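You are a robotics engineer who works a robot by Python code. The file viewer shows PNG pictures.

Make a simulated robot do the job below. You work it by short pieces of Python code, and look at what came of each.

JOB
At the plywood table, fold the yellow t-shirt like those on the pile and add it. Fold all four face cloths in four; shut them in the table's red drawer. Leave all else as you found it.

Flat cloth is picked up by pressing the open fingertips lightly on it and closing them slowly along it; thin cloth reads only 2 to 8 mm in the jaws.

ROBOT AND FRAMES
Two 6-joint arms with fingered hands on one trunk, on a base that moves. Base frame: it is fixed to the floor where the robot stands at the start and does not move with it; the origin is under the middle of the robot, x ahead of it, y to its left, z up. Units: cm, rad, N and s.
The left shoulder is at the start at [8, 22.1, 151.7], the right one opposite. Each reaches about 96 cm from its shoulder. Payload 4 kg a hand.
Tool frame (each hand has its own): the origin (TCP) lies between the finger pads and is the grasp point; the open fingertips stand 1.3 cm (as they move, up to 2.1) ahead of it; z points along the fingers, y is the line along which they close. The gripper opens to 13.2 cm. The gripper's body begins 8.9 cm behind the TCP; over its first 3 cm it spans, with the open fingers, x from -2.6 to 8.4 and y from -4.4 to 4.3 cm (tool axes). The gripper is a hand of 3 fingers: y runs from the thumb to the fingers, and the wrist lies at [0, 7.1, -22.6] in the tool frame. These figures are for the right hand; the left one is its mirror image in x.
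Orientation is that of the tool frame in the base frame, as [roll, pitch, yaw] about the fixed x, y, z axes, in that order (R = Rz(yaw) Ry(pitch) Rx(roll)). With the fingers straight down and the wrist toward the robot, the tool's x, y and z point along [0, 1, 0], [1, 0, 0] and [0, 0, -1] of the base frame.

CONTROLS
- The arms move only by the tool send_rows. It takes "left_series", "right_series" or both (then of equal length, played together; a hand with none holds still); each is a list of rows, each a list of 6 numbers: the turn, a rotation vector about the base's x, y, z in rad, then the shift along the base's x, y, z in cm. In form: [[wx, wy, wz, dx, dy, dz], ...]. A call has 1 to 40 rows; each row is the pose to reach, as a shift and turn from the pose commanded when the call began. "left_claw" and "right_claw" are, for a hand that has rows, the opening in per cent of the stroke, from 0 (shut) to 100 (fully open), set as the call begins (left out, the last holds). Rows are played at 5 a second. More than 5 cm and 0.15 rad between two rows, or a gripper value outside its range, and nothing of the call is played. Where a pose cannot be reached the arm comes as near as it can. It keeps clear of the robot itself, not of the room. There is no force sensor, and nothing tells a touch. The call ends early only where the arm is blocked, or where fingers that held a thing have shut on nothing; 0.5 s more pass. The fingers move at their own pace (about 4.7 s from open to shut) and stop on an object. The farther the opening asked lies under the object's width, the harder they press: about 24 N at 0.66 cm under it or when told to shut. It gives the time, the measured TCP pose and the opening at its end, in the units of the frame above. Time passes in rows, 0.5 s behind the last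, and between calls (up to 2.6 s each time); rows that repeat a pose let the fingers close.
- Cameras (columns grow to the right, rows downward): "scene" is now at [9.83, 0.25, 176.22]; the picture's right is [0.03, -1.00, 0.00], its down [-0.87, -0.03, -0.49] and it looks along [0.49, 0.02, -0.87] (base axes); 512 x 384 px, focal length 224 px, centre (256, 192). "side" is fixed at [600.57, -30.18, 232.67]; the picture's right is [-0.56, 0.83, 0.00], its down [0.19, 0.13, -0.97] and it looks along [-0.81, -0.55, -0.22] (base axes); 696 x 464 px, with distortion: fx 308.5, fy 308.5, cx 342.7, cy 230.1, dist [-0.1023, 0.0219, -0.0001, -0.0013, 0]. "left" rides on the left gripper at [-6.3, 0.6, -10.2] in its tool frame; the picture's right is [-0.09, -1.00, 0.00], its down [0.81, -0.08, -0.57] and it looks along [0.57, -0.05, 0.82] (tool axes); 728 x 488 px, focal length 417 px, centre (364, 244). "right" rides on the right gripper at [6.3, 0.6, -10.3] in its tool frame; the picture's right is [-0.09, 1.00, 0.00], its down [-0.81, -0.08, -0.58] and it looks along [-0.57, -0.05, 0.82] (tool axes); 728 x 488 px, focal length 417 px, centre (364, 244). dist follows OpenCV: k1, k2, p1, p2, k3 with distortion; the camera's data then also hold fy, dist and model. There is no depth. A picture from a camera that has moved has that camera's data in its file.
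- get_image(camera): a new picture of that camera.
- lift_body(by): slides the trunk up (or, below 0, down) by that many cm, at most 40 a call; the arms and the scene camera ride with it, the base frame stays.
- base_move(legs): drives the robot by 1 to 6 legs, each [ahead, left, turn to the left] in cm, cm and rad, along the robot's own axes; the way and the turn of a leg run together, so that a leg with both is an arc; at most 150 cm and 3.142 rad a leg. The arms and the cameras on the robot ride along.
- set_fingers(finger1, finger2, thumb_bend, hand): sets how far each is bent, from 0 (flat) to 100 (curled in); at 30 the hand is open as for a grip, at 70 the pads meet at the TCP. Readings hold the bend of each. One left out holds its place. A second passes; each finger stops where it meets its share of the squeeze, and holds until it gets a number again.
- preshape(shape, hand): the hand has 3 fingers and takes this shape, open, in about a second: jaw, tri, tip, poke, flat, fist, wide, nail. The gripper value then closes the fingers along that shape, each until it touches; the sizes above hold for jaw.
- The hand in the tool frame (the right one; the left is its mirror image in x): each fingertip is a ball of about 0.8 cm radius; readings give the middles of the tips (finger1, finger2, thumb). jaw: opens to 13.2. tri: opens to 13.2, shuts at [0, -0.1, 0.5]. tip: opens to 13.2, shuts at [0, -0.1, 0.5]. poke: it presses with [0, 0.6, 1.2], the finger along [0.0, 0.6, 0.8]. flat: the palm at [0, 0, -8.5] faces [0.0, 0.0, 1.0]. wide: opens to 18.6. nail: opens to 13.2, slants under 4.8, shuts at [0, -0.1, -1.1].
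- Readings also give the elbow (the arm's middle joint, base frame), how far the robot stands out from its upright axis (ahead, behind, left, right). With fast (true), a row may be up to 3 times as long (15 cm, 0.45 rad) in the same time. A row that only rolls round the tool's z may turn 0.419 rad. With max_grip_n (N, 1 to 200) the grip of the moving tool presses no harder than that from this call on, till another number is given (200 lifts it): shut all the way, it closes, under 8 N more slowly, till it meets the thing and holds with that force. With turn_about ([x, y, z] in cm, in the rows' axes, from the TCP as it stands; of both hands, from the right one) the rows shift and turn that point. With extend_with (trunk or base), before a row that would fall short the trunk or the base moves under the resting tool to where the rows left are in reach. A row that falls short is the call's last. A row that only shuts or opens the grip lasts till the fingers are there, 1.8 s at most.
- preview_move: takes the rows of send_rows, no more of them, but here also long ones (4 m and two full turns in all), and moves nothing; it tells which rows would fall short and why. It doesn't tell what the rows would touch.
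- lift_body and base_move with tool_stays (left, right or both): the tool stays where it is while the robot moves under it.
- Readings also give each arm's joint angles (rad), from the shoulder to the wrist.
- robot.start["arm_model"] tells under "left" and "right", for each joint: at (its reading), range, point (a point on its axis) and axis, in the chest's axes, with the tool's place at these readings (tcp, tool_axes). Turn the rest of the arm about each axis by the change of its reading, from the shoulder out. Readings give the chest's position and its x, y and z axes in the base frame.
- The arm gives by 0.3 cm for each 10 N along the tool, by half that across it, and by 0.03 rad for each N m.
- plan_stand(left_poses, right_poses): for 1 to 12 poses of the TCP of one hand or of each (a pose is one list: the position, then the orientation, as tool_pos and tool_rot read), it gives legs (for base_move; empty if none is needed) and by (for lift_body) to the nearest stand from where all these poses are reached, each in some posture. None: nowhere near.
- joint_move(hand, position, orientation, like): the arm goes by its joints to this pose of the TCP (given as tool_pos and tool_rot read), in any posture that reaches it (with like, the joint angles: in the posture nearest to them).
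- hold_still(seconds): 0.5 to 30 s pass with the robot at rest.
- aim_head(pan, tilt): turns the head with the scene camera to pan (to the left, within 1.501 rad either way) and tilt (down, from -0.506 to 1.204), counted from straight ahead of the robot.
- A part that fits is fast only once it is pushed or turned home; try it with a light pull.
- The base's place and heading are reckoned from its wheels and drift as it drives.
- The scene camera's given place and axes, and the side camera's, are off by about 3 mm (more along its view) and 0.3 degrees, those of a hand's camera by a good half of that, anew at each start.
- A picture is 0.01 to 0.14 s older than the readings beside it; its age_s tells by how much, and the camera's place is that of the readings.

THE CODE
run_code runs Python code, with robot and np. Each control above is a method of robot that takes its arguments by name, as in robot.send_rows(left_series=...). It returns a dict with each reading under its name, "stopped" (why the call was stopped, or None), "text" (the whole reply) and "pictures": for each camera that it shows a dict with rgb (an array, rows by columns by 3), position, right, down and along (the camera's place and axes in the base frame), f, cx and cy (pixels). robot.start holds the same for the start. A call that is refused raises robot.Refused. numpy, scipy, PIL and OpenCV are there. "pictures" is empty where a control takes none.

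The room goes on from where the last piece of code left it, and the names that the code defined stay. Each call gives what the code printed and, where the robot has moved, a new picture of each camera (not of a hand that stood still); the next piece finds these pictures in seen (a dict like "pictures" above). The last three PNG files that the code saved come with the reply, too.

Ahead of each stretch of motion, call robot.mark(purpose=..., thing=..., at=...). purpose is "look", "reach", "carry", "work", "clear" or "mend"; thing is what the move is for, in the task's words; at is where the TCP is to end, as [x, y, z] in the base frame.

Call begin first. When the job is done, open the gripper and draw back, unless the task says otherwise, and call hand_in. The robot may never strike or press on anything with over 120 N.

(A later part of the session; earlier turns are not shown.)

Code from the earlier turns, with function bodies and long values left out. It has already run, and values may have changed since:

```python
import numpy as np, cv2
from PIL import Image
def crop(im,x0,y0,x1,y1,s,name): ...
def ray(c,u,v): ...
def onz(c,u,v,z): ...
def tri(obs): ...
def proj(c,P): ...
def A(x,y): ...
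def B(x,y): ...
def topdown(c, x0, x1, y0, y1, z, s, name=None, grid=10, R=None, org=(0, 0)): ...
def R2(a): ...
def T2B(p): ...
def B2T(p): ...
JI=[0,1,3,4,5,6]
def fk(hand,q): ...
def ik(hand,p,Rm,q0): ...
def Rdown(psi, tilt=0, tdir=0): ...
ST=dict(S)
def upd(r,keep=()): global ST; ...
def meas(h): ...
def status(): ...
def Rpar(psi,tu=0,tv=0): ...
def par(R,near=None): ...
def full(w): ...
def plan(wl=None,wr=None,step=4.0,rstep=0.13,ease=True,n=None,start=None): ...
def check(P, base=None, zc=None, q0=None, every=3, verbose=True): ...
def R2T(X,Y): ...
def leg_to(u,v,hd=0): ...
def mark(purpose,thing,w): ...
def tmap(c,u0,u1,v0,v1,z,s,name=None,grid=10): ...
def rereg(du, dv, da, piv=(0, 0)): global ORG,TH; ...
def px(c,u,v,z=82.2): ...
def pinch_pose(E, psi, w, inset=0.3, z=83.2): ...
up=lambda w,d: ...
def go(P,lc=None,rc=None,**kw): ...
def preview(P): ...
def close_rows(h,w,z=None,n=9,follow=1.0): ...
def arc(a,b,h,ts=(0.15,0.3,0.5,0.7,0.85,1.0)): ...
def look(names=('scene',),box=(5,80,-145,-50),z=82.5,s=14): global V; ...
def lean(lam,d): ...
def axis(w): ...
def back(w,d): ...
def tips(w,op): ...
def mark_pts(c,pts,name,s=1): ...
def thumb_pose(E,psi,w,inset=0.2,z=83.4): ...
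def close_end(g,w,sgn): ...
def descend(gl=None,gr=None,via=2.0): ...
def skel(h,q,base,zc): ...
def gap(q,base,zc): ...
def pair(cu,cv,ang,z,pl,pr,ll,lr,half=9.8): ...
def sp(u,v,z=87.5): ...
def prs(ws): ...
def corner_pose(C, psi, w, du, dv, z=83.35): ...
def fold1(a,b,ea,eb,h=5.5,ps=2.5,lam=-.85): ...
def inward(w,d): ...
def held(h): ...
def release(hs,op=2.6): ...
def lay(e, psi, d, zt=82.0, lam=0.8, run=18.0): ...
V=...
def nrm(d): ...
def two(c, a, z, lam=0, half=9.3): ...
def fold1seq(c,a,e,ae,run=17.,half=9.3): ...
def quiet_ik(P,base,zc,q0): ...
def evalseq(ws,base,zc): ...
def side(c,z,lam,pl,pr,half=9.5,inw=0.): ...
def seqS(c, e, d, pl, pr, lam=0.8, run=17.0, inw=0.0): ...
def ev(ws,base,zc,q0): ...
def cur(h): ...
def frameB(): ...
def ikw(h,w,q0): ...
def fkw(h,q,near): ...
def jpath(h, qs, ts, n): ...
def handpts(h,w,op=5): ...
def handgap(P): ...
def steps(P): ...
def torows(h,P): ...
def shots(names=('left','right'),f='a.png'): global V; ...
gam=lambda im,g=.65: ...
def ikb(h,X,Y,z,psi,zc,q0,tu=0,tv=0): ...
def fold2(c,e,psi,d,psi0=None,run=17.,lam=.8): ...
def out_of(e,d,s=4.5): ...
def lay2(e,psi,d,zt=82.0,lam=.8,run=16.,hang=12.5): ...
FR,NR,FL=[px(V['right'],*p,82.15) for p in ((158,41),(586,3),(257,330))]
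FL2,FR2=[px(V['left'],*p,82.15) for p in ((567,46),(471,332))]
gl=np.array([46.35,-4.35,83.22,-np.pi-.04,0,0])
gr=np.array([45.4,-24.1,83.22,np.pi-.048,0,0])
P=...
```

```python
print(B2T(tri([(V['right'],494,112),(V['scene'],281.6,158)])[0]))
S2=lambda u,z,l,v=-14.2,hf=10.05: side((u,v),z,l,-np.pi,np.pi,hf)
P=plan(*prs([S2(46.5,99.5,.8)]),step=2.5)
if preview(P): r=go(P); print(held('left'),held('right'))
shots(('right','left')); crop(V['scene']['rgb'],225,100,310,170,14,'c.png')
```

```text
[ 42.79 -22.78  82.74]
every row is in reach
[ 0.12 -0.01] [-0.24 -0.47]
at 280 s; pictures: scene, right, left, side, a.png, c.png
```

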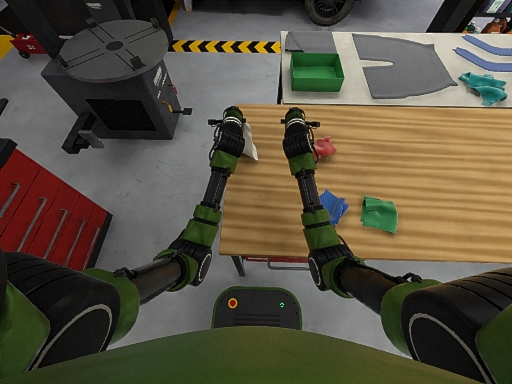

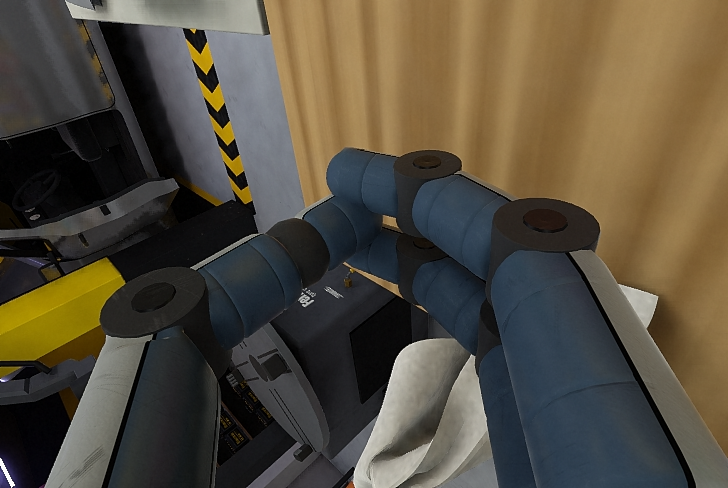

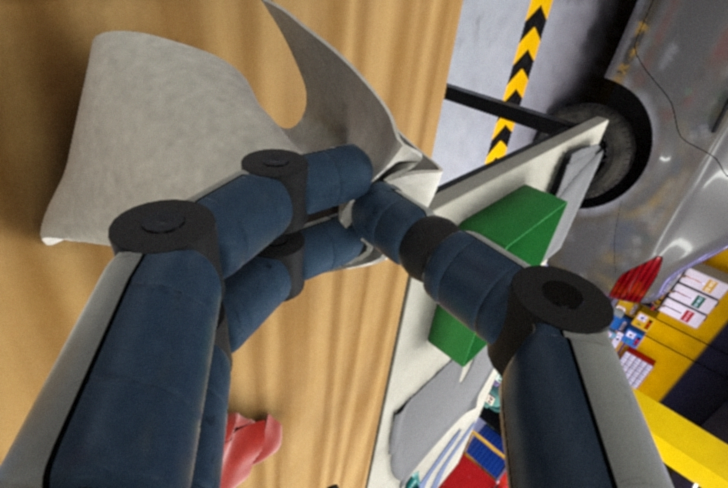

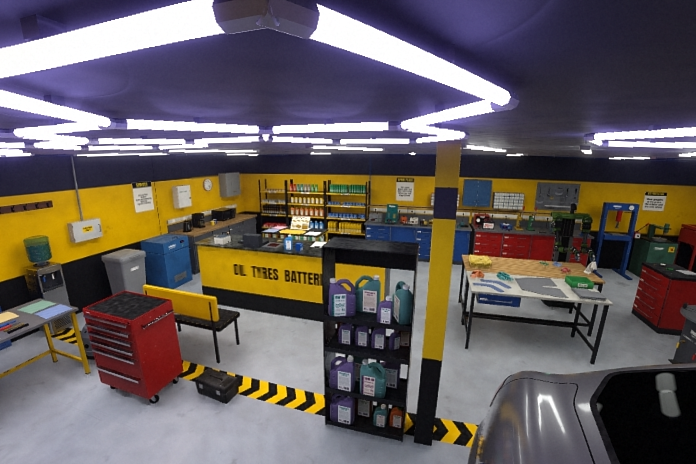

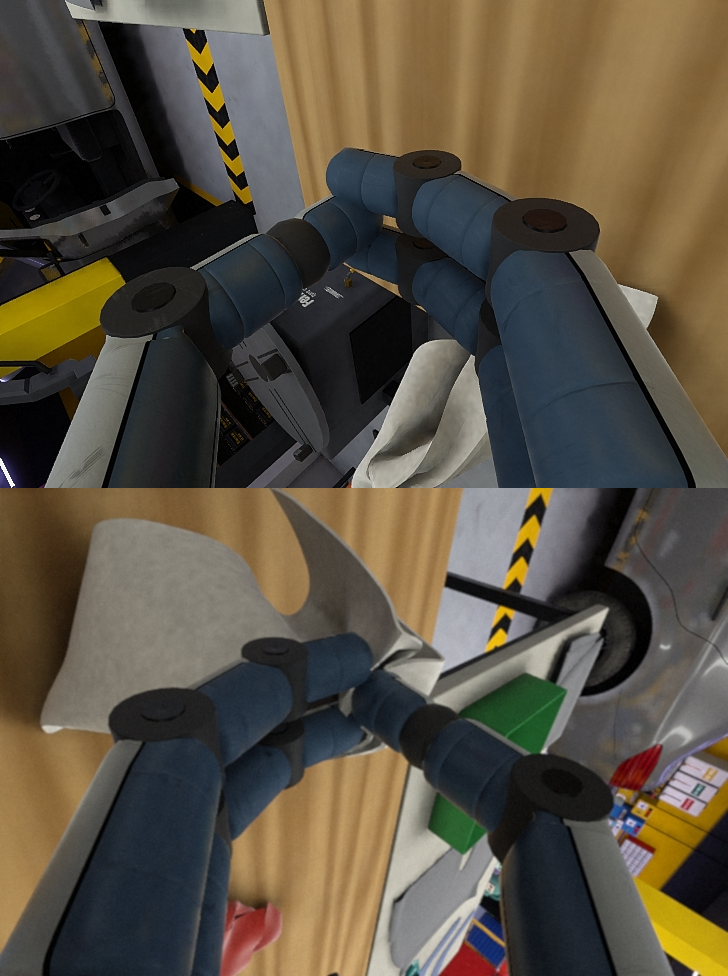

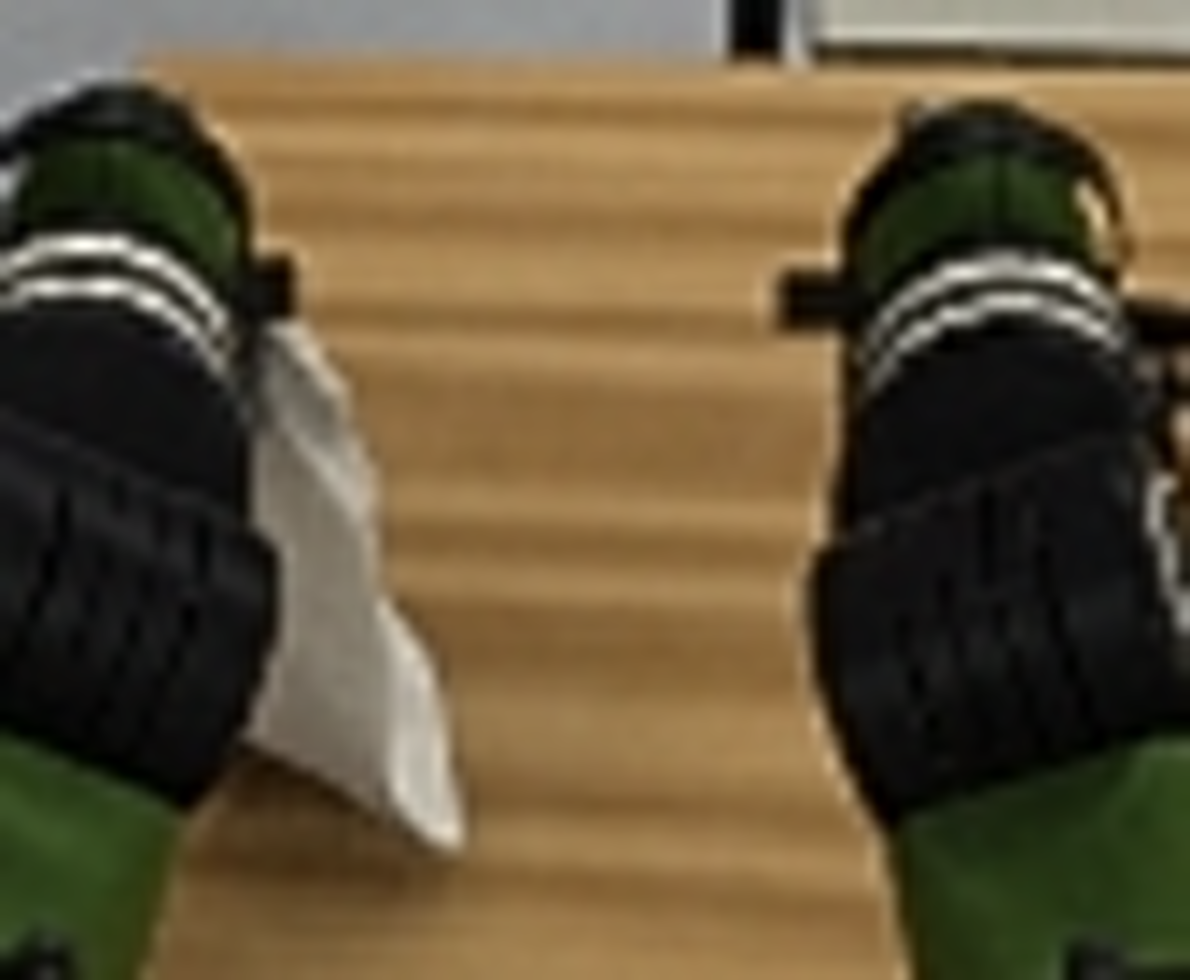

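```python
wl=[[42,-7,108,-np.pi,.8,0],[33,-11,120,-np.pi,.85,0]]
wr=[[40,-33,100,3.0,.6,.3],[30,-38,99,2.9,.3,.85]]
P=plan(wl,wr,step=3.2); check(P,every=4); print(handgap(P).min())
if preview(P):
    mark('mend','white face cloth',wl[-1])
    r=go(P,rc=6/.132); print(held('left'))
    shots(('right','left')); crop(V['scene']['rgb'],205,90,325,200,9,'c.png')
```

```text
l 0 [ 46.2   -4.38 100.18  -3.14   0.8   -0.  ] [-0.27  0.28  1.65 -0.58 -0.51 -2.6 ] e 0.00 m 0.40
l 4 [ 41.62  -7.21 108.62  -3.14   0.8    0.  ] [-0.36  0.28  1.91 -0.53 -0.78 -2.72] e 0.00 m 0.28
l 8 [ 34.83 -10.29 117.87  -3.14   0.84   0.  ] [-0.5   0.31  2.18 -0.59 -1.05 -2.8 ] e 0.00 m 0.20
l 10 [ 33.   -11.   120.    -3.14   0.85   0.  ] [-0.54  0.33  2.24 -0.62 -1.11 -2.82] e 0.00 m 0.18
left n 11 worst 0.00 margin 0.18 maxdq 0.08 elbow z 102
r 0 [ 46.   -25.11  99.58   3.13   0.78   0.02] [-0.23  0.27  1.66 -0.48 -0.5  -2.66] e 0.00 m 0.34
r 4 [ 39.51 -33.37 100.     2.99   0.59   0.32] [ 0.06  0.18  1.9   0.2  -0.81 -2.92] e 0.00 m 0.08
r 8 [ 31.84 -37.7   99.33   2.91   0.35   0.74] [ 0.36  0.15  1.91  0.71 -1.16 -2.92] e 0.00 m 0.08
r 10 [ 30.   -38.    99.     2.9    0.3    0.85] [ 0.42  0.15  1.88  0.82 -1.23 -2.91] e 0.00 m 0.09
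right n 11 worst 0.00 margin 0.07 maxdq 0.20 elbow z 101
20.65825093243158
every row is in reach
[ 0.12 -0.01]
at 285 s; pictures: scene, right, left, side, a.png, c.png
```

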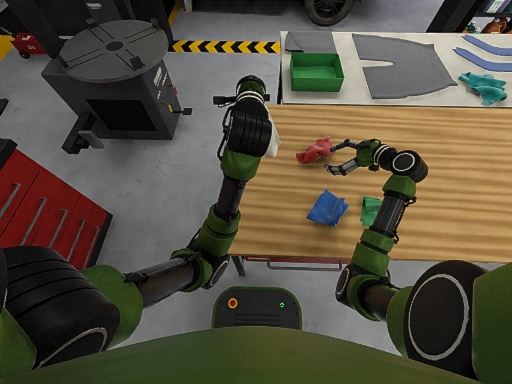

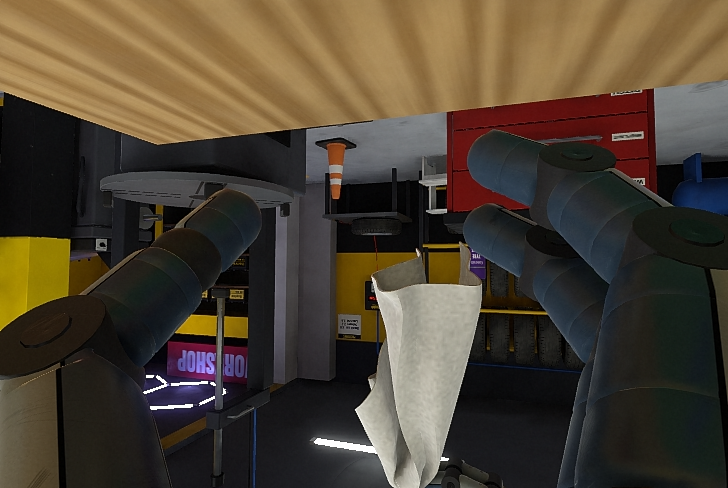

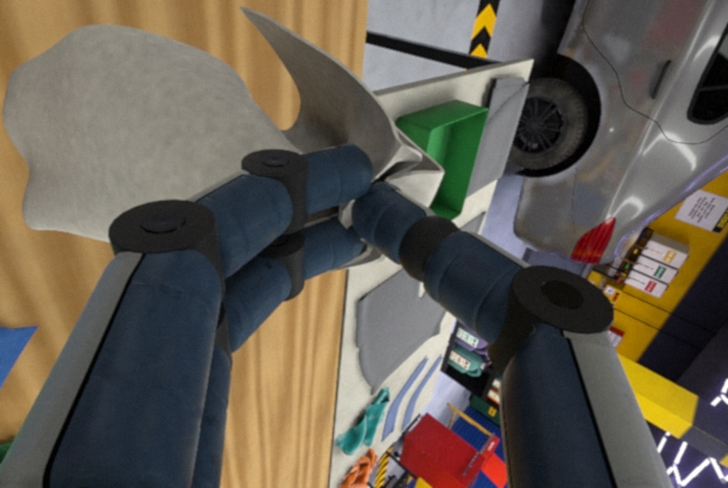

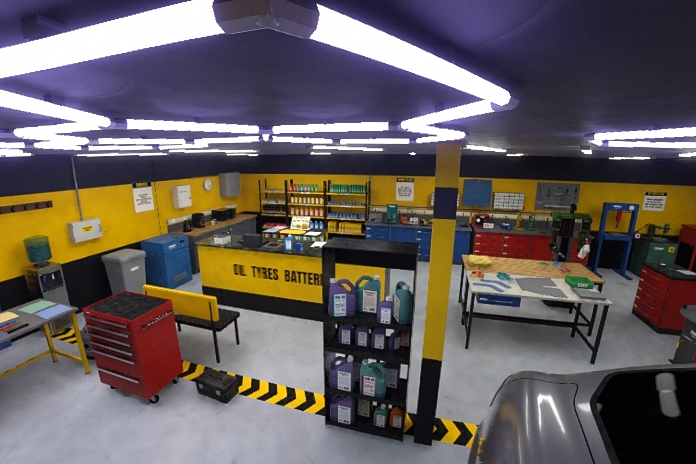

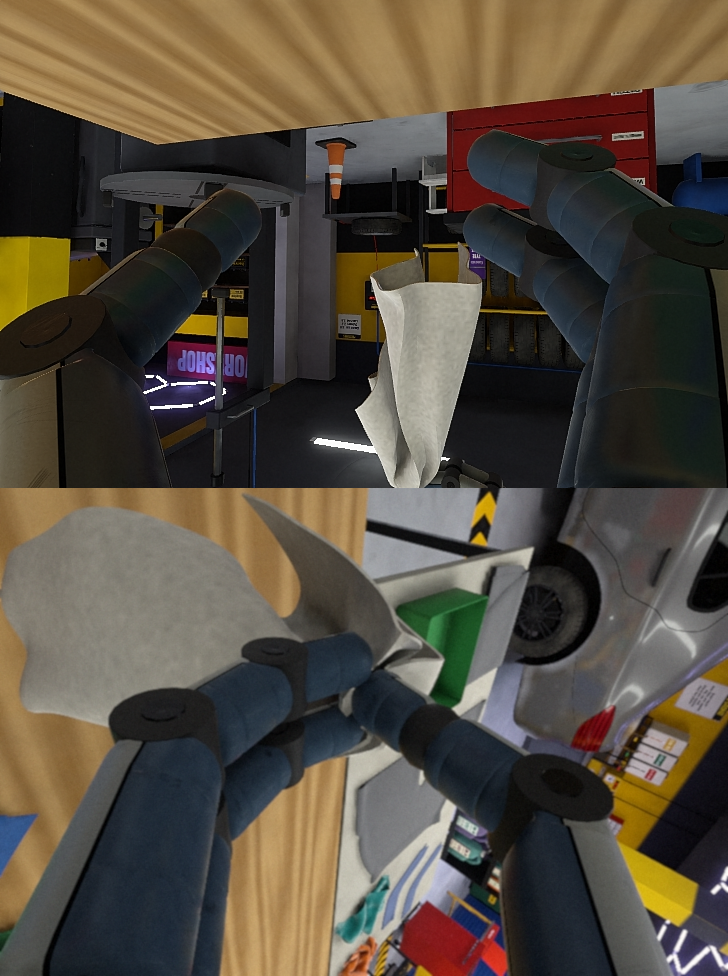

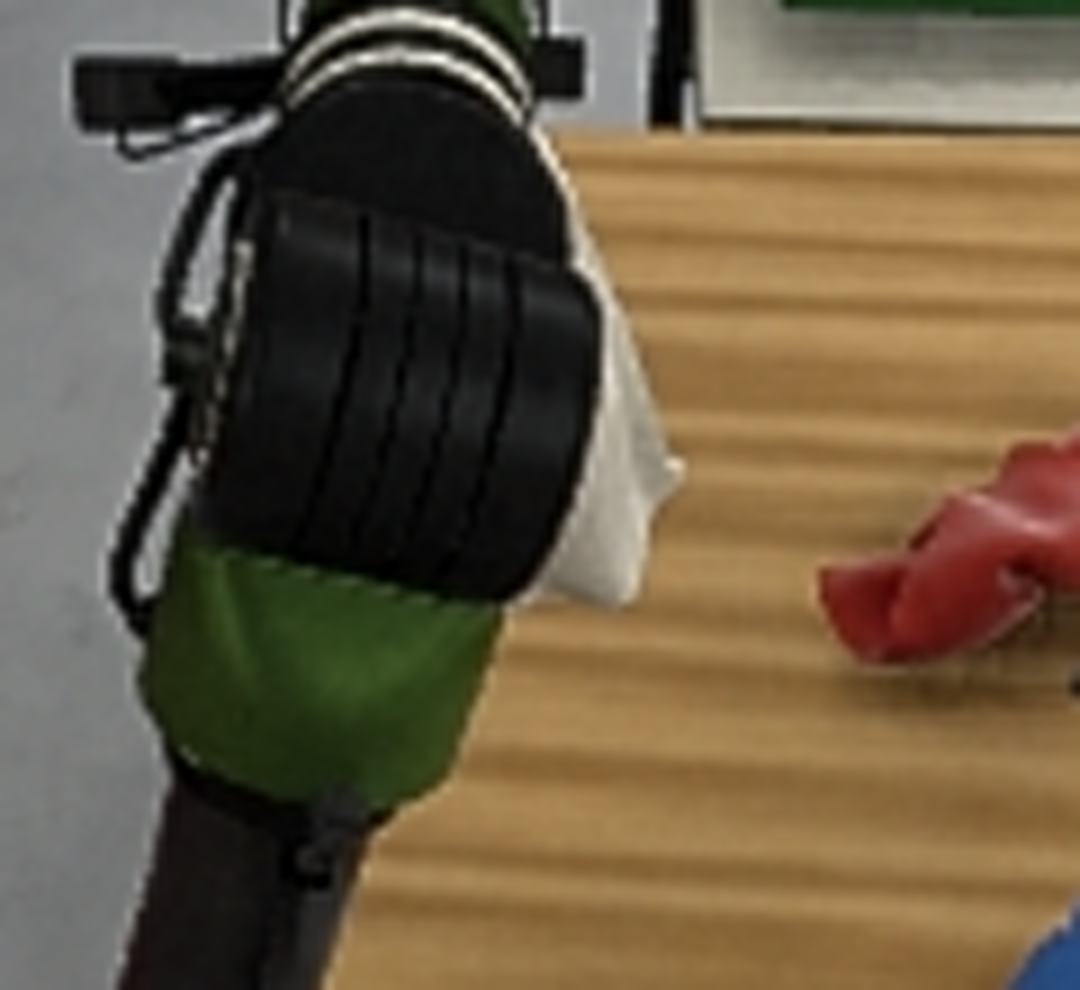

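```python
crop(gam(V['right']['rgb'],.8)[::-1,::-1],215,0,400,265,4.5,'a.png')
for zc in (149.5,156):
  for (u,z) in ((30,118),(36,118)):
    print(zc,u,z)
    q=np.array(ST['left_joint angles'])
    for psi in (-2.6,-2.0,-1.4,-.8,-.3,0):
        for lam in (.3,.5,.7,.9,1.1,1.3):
            q2,e,m=ikb('left',u+28.7,3,z,psi,zc,q,lam,0)
            if e<.1 and m>.03: q=q2; print('  psi',psi,'lean',lam,q[JI]); break
tmap(V['scene'],2,36,-68,-26,82.4,24,'b.png',2)
```

```text
149.5 30 118
  psi -2.6 lean 0.3 [-0.54  0.38  1.97 -0.73 -1.64 -2.34]
  psi -2.0 lean 0.3 [-0.55  0.48  1.84 -0.94 -1.95 -1.88]
  psi -1.4 lean 0.9 [-0.66  0.27  1.98 -1.06 -1.9  -0.97]
  psi -0.8 lean 1.1 [-0.63  0.22  2.04 -0.79 -1.97 -0.32]
  psi -0.3 lean 1.3 [-0.6   0.11  2.12 -0.51 -1.77  0.21]
  psi 0 lean 1.1 [-0.51  0.21  2.13 -0.21 -1.97  0.4 ]
149.5 36 118
  psi -2.6 lean 0.3 [-0.47  0.5   1.78 -0.69 -1.55 -2.32]
  psi -2.0 lean 0.3 [-0.5   0.6   1.63 -0.89 -1.86 -1.84]
  psi -1.4 lean 0.7 [-0.54  0.49  1.74 -0.95 -1.96 -1.11]
  psi -0.8 lean 1.1 [-0.56  0.33  1.87 -0.75 -1.89 -0.33]
  psi -0.3 lean 1.1 [-0.49  0.34  1.92 -0.39 -1.94  0.1 ]
  psi 0 lean 1.1 [-0.45  0.33  1.95 -0.18 -1.91  0.36]
156 30 118
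  psi -2.6 lean 0.3 [-0.54  0.29  1.9  -0.73 -1.51 -2.22]
  psi -2.0 lean 0.3 [-0.55  0.39  1.77 -0.9  -1.85 -1.75]
  psi -1.4 lean 0.7 [-0.61  0.29  1.84 -0.95 -1.95 -0.99]
  psi -0.8 lean 1.1 [-0.63  0.14  1.94 -0.75 -1.84 -0.18]
  psi -0.3 lean 1.1 [-0.56  0.13  2.   -0.4  -1.84  0.21]
  psi 0 lean 1.1 [-0.51  0.11  2.03 -0.2  -1.78  0.44]
156 36 118
  psi -2.6 lean 0.3 [-0.47  0.41  1.7  -0.7  -1.42 -2.22]
  psi -2.0 lean 0.3 [-0.5   0.52  1.56 -0.86 -1.76 -1.72]
  psi -1.4 lean 0.7 [-0.54  0.41  1.66 -0.91 -1.87 -0.97]
  psi -0.8 lean 0.9 [-0.52  0.36  1.72 -0.64 -1.94 -0.34]
  psi -0.3 lean 1.1 [-0.49  0.26  1.83 -0.37 -1.78  0.16]
  psi 0 lean 0.9 [-0.41  0.35  1.79 -0.09 -1.96  0.37]
at 285 s; pictures: a.png, b.png
```

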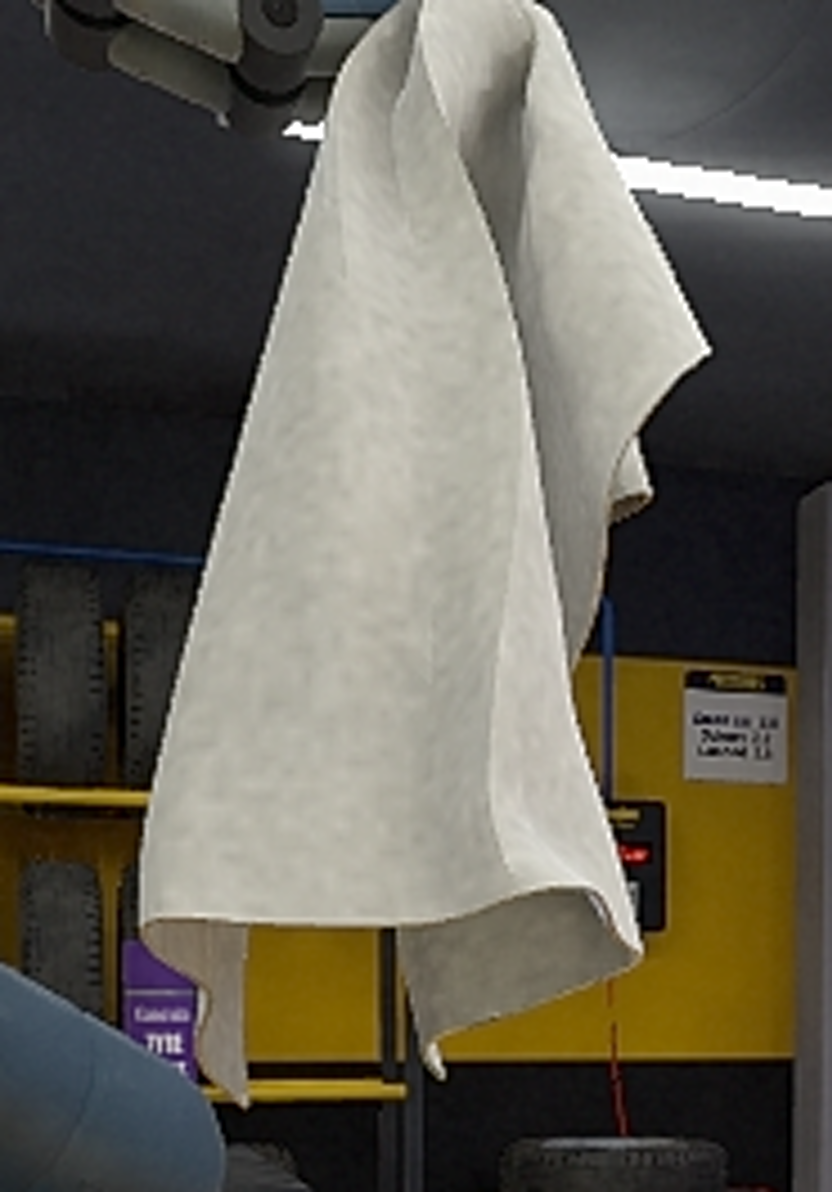

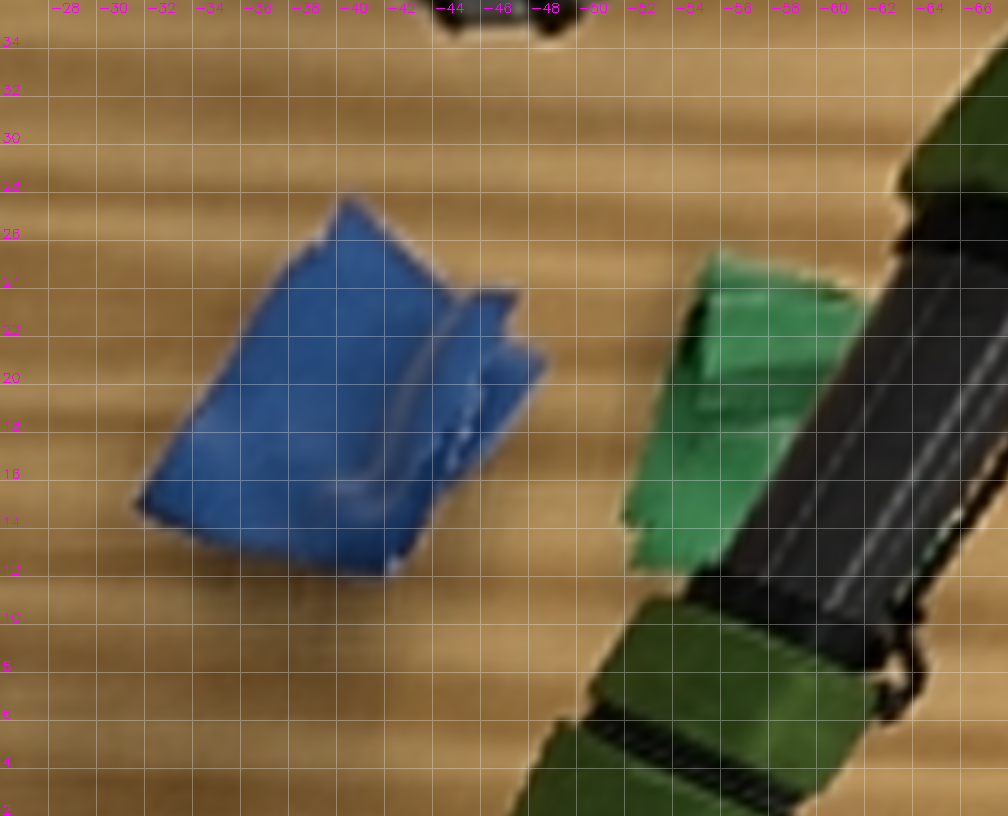

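```python
wl=[[35,-11.5,121,-2.4,.65,0],[37,-12,121,-1.7,.6,0]]
wr=[[24,-30,99,2.4,.9,.5],[22,-19,97,1.85,1.38,.35]]
P=plan(wl,wr,step=3.5,rstep=.12); o=check(P,zc=150,every=4); print(handgap(P).min(), gap(o,(-28.72,-13.74,0),150)[0])
P2=plan(None,[[35,-14,97,1.85,1.45,.4]],start={'right':P['right'][-1]}); o2=check(P2,zc=150,q0=o)
```

```text
l 0 [ 33.08 -11.02 120.07  -3.11   0.84  -0.  ] [-0.55  0.1   2.09 -0.8  -0.84 -2.49] e 0.00 m 0.48
l 4 [ 34.02 -11.25 120.72  -2.76   0.72  -0.  ] [-0.57  0.24  2.02 -0.9  -1.15 -2.23] e 0.00 m 0.54
l 8 [ 35.15 -11.54 121.    -2.35   0.64   0.  ] [-0.58  0.38  1.91 -0.99 -1.46 -1.93] e 0.00 m 0.54
l 12 [ 36.37 -11.84 121.    -1.92   0.61   0.  ] [-0.57  0.5   1.77 -1.02 -1.75 -1.61] e 0.00 m 0.26
l 15 [ 37.  -12.  121.   -1.7   0.6   0. ] [-0.55  0.56  1.7  -1.01 -1.88 -1.44] e 0.00 m 0.13
left n 16 worst 0.00 margin 0.13 maxdq 0.09 elbow z 113
r 0 [ 29.66 -37.75  99.     2.88   0.33   0.83] [ 0.36  0.05  1.69  0.77 -0.96 -3.  ] e 3.36 m 0.00
r 4 [ 26.25 -34.32  99.     2.65   0.62   0.64] [ 0.24 -0.22  1.88  0.63 -0.54 -2.9 ] e 0.00 m 0.11
r 8 [ 23.77 -29.29  98.98   2.36   0.94   0.48] [-0.13 -0.39  1.9  -1.13 -0.36 -0.96] e 0.00 m 0.66
r 12 [ 22.33 -22.76  97.87   2.03   1.24   0.38] [-0.59 -0.34  1.71 -1.57 -0.97 -0.13] e 0.00 m 0.81
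r 15 [ 22.   -19.    97.     1.85   1.38   0.35] [-0.76 -0.25  1.55 -1.57 -1.2   0.13] e 0.00 m 0.81
right n 16 worst 3.36 margin 0.00 maxdq 0.70 elbow z 112
26.668421387271025 24.4747656133476
r 0 [ 23.08 -18.58  97.     1.85   1.39   0.35] [-0.74 -0.22  1.52 -1.58 -1.18  0.14] e 0.00 m 0.83
r 3 [ 31.75 -15.25  97.     1.85   1.43   0.39] [-0.64  0.02  1.25 -1.67 -1.08  0.24] e 0.00 m 0.92
r 5 [ 35.   -14.    97.     1.85   1.45   0.4 ] [-0.62  0.12  1.12 -1.71 -1.06  0.31] e 0.00 m 0.95
right n 6 worst 0.00 margin 0.83 maxdq 0.11 elbow z 112
at 285 s; pictures: none, as the robot has not moved
```

```python
mark('mend','white face cloth',[22,-19,97])
r=upd(robot.lift_body(by=12.8)); print(held('left'))
Pl=plan([[35,-11.5,126,-2.4,.65,0],[37,-12,121,-1.7,.6,0]],None,n=22)['left']
qe=ikw('right',[22,-19,97,1.85,1.38,.35],o['right'])[0]; q0=np.array(ST['right_joint angles'])
qm=(q0+qe)/2; qm[5]=-1.0; qm[0]=0.0; qm[3]+=.12
Pr=jpath('right',[qm,qe],[.5,1],22)
P={'left':Pl,'right':Pr}; print(Pr[::3]); steps(P); print(handgap(P).min(),min(handpts('right',w)[:,2].min() for w in Pr))
ok=preview(P)
```

```text
[ 0.12 -0.01]
[[ 30.07 -38.   111.17   2.85   0.31   0.85]
 [ 31.41 -37.32 107.35   2.45   0.43   0.79]
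 [ 32.35 -36.02 103.46   2.09   0.57   0.66]
 [ 32.47 -34.4  100.48   1.83   0.71   0.49]
 [ 31.7  -32.32  98.45   1.67   0.85   0.32]
 [ 29.58 -28.69  96.56   1.62   1.     0.19]
 [ 25.85 -23.47  96.07   1.71   1.21   0.2 ]
 [ 22.   -19.    97.     1.85   1.38   0.35]]
left max step 0.71 cm 0.074 rad
right max step 2.78 cm 0.139 rad
26.304239576319294 92.16727803734905
every row is in reach
at 287 s; pictures: scene, right, left, side
```

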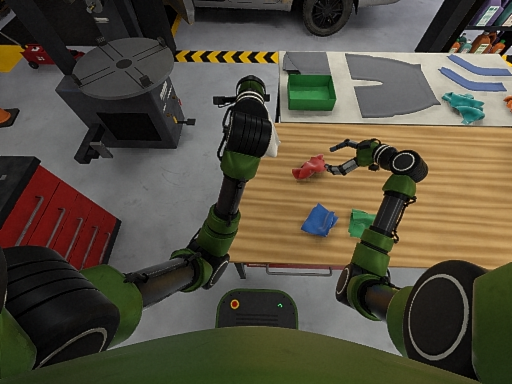

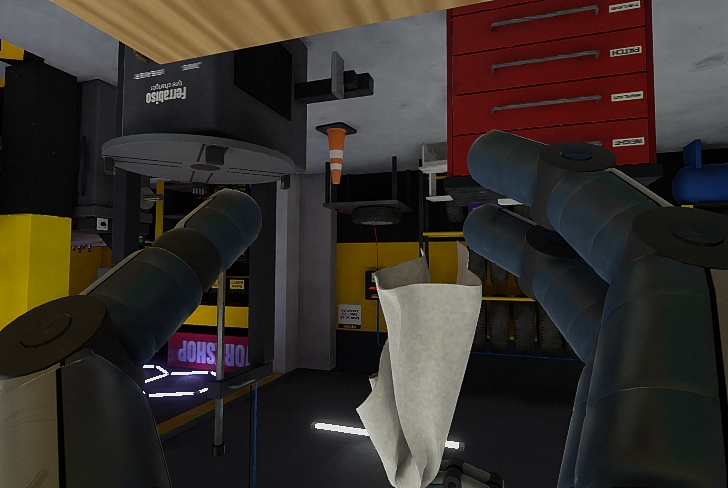

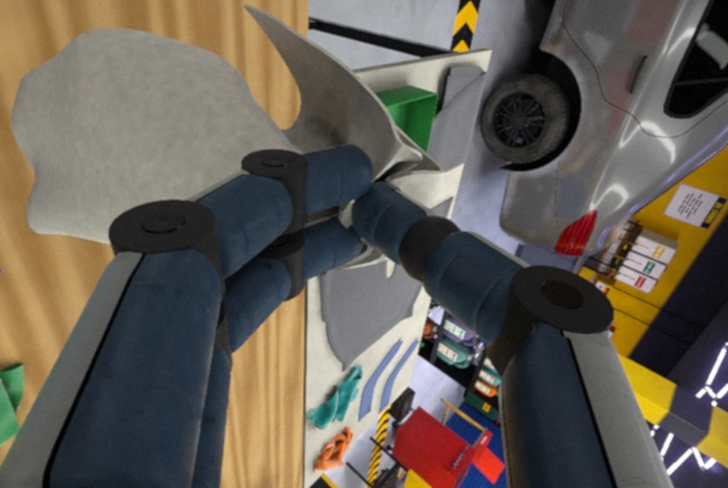

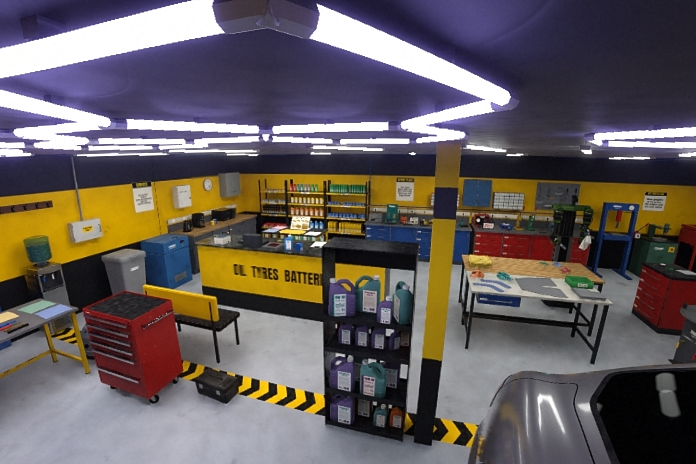

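```python
r=go(P,rc=4/.132); print(held('left')); status()
shots(('right','left')); crop(V['scene']['rgb'],205,90,325,220,9,'c.png'); Image.fromarray(cv2.resize(gam(V['right']['rgb'],.8)[::-1,::-1],None,fx=2,fy=2)).save('a.png')
```

```text
[-0.   -0.01]
t 292.9 base(T) [-28.72 -13.74] -0.0 chest z 149.94
left T [ 37.08 -12.   121.03] psi -1.70 tilt [0.6  0.01] w 0.0 dz cmd 0.03 q [-0.56  0.56  1.71 -1.02 -1.89 -1.45]
right T [ 22.02 -18.98  97.2 ] psi 1.84 tilt [1.38 0.34] w 4.0 dz cmd 0.20 q [-0.77 -0.25  1.57 -1.56 -1.22  0.12]
at 293 s; pictures: scene, right, left, side, c.png, a.png
```

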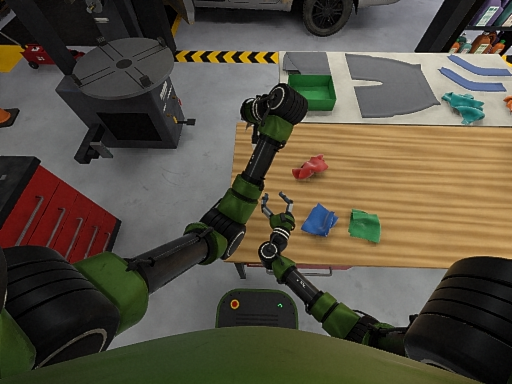

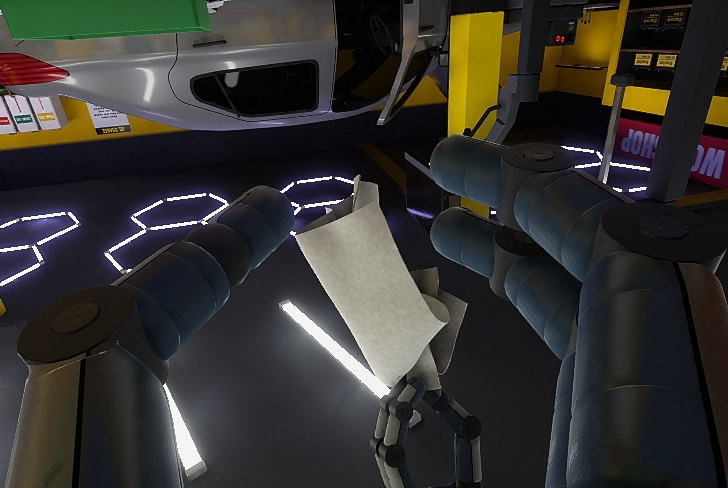

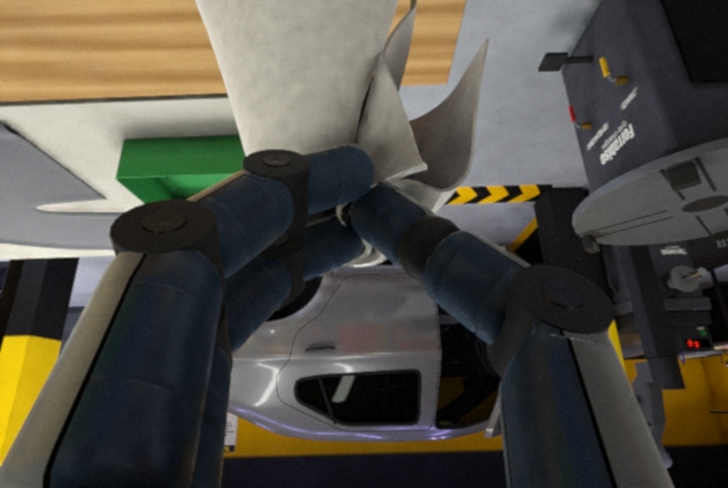

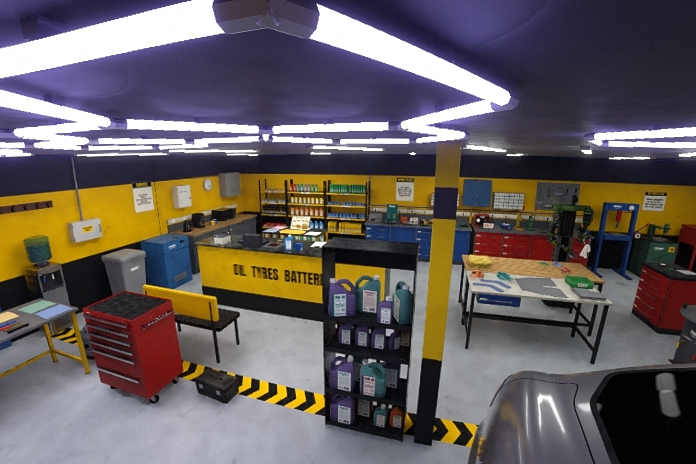

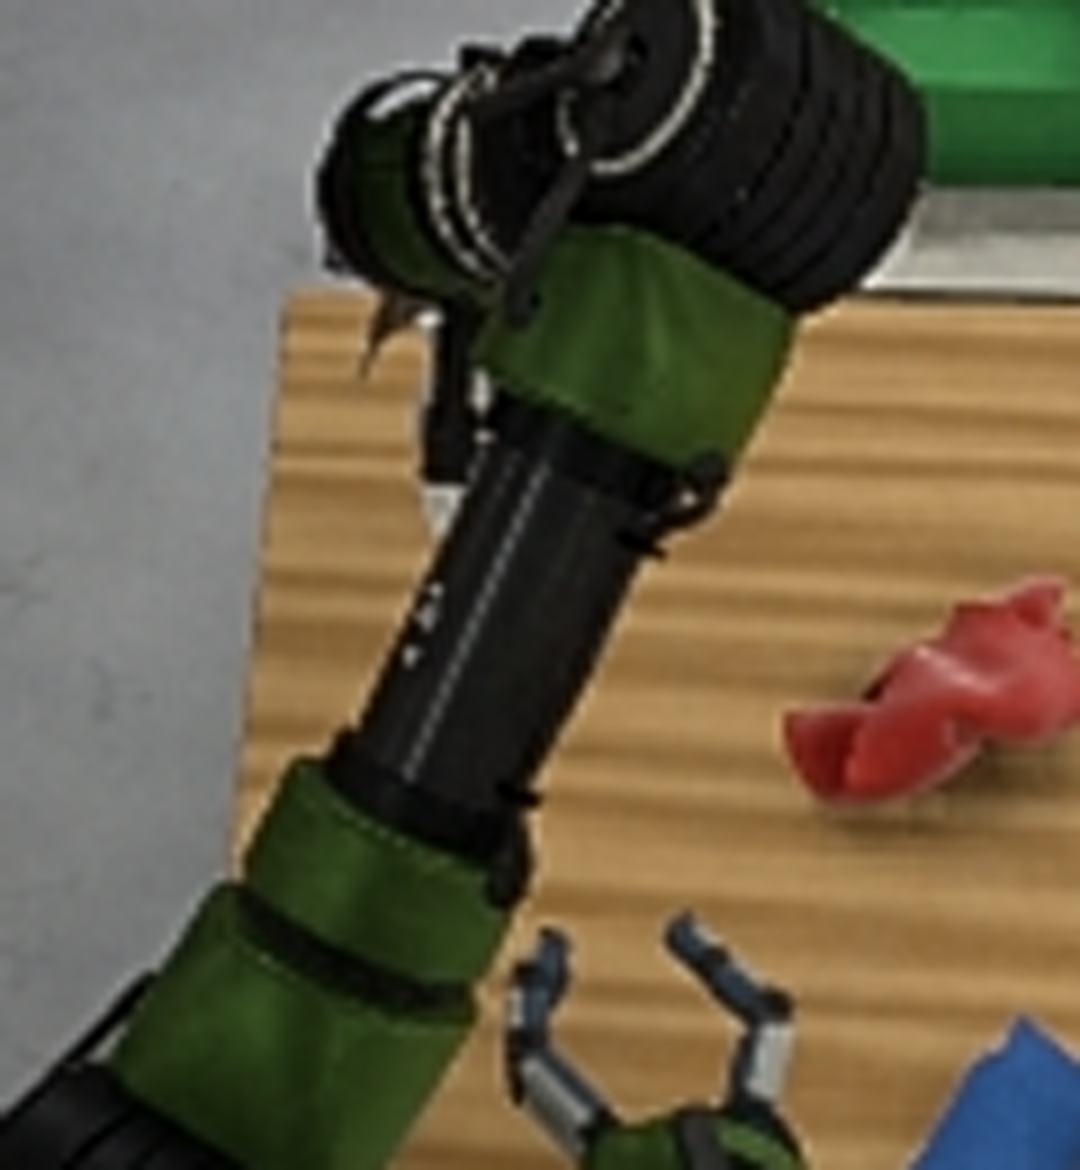

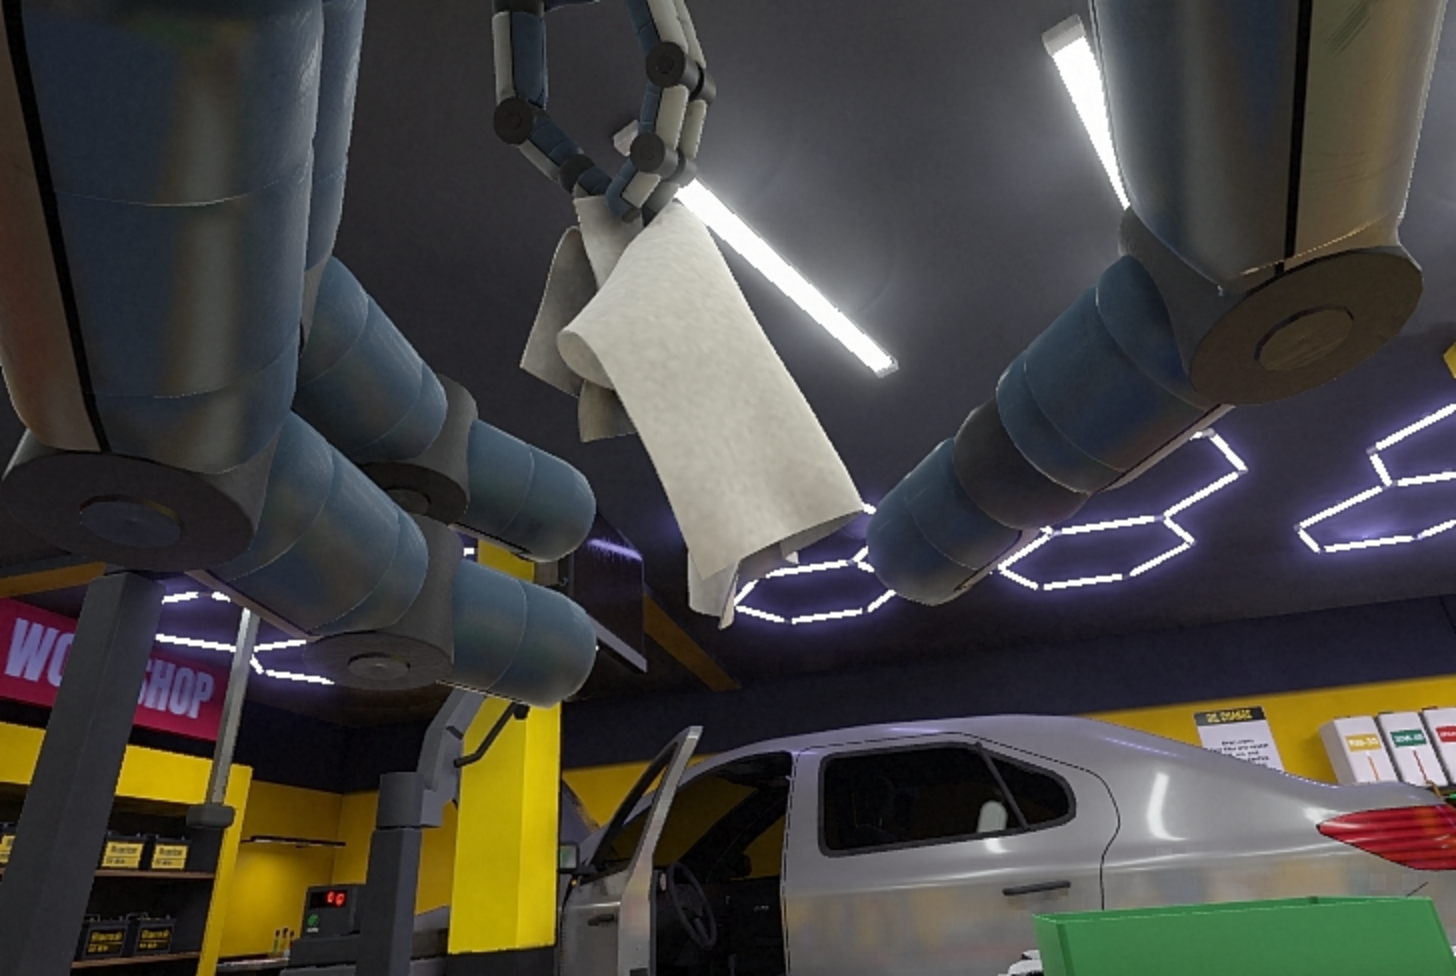

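```python
c=V['right']; crop(gam(c['rgb'],.8)[::-1,::-1],240,80,450,330,5,'a.png')
for nm,p in (('near',(376,199)),('far',(365,174)),('rightend',(296,233)),('wing',(423,295)),('wing2',(467,304))):
    o,d=ray(c,*p); print(nm,[ (B2T(o+d*t).round(1).tolist(),round(float(np.linalg.norm(B2T(o+d*t)-[37.3,-12,120.6])),1)) for t in (22,26,30,34)])
    print('   ',[ (B2T(x[0]),x[1]) for x in [tri([(c,*p),(V['scene'],253.9,149)])]])
print(B2T(tri([(c,467,304),(V['left'],487,38)])[0]),tri([(c,467,304),(V['left'],487,38)])[1],B2T(tri([(c,467,304),(V['scene'],245.3,132)])[0]))
sd=robot.get_image(camera='side')['pictures']['side']; crop(sd['rgb'],560,205,620,275,14,'b.png')
for u in (30,34,38): print(proj(sd,T2B([u,-14,98])))
```

```text
near [([31.2, -16.3, 100.2], 21.7), ([34.8, -15.4, 101.6], 19.5), ([38.5, -14.5, 103.0], 17.8), ([42.1, -13.6, 104.4], 17.0)]
    [(array([ 40.92, -12.28, 103.88]), [1.61, 1.61])]
far [([31.7, -16.7, 98.9], 22.9), ([35.5, -15.9, 100.1], 20.9), ([39.2, -15.0, 101.3], 19.6), ([42.9, -14.2, 102.5], 19.1)]
    [(array([ 42.36, -12.46, 102.19]), [1.86, 1.86])]
rightend [([31.3, -20.7, 101.4], 21.9), ([34.9, -20.6, 103.1], 19.6), ([38.6, -20.5, 104.7], 18.0), ([42.2, -20.4, 106.4], 17.2)]
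    [(array([ 39.41, -15.61, 105.23]), [4.84, 4.84])]
wing [([28.3, -14.8, 104.7], 18.5), ([31.4, -13.6, 106.9], 15.0), ([34.5, -12.4, 109.2], 11.8), ([37.6, -11.3, 111.4], 9.2)]
    [(array([ 35.59, -11.48, 109.92]), [0.54, 0.54])]
wing2 [([27.2, -12.8, 105.0], 18.6), ([30.1, -11.3, 107.3], 15.2), ([33.1, -9.8, 109.5], 12.1), ([36.0, -8.3, 111.8], 9.6)]
    [(array([ 34.38, -10.12, 110.56]), [0.95, 0.95])]
[ 38.08  -7.21 113.47] [0.05, 0.05] [ 39.17  -7.22 114.32]
[[581.31 258.95]]
[[582.52 259.79]]
[[583.74 260.65]]
at 294 s; pictures: a.png, b.png
```

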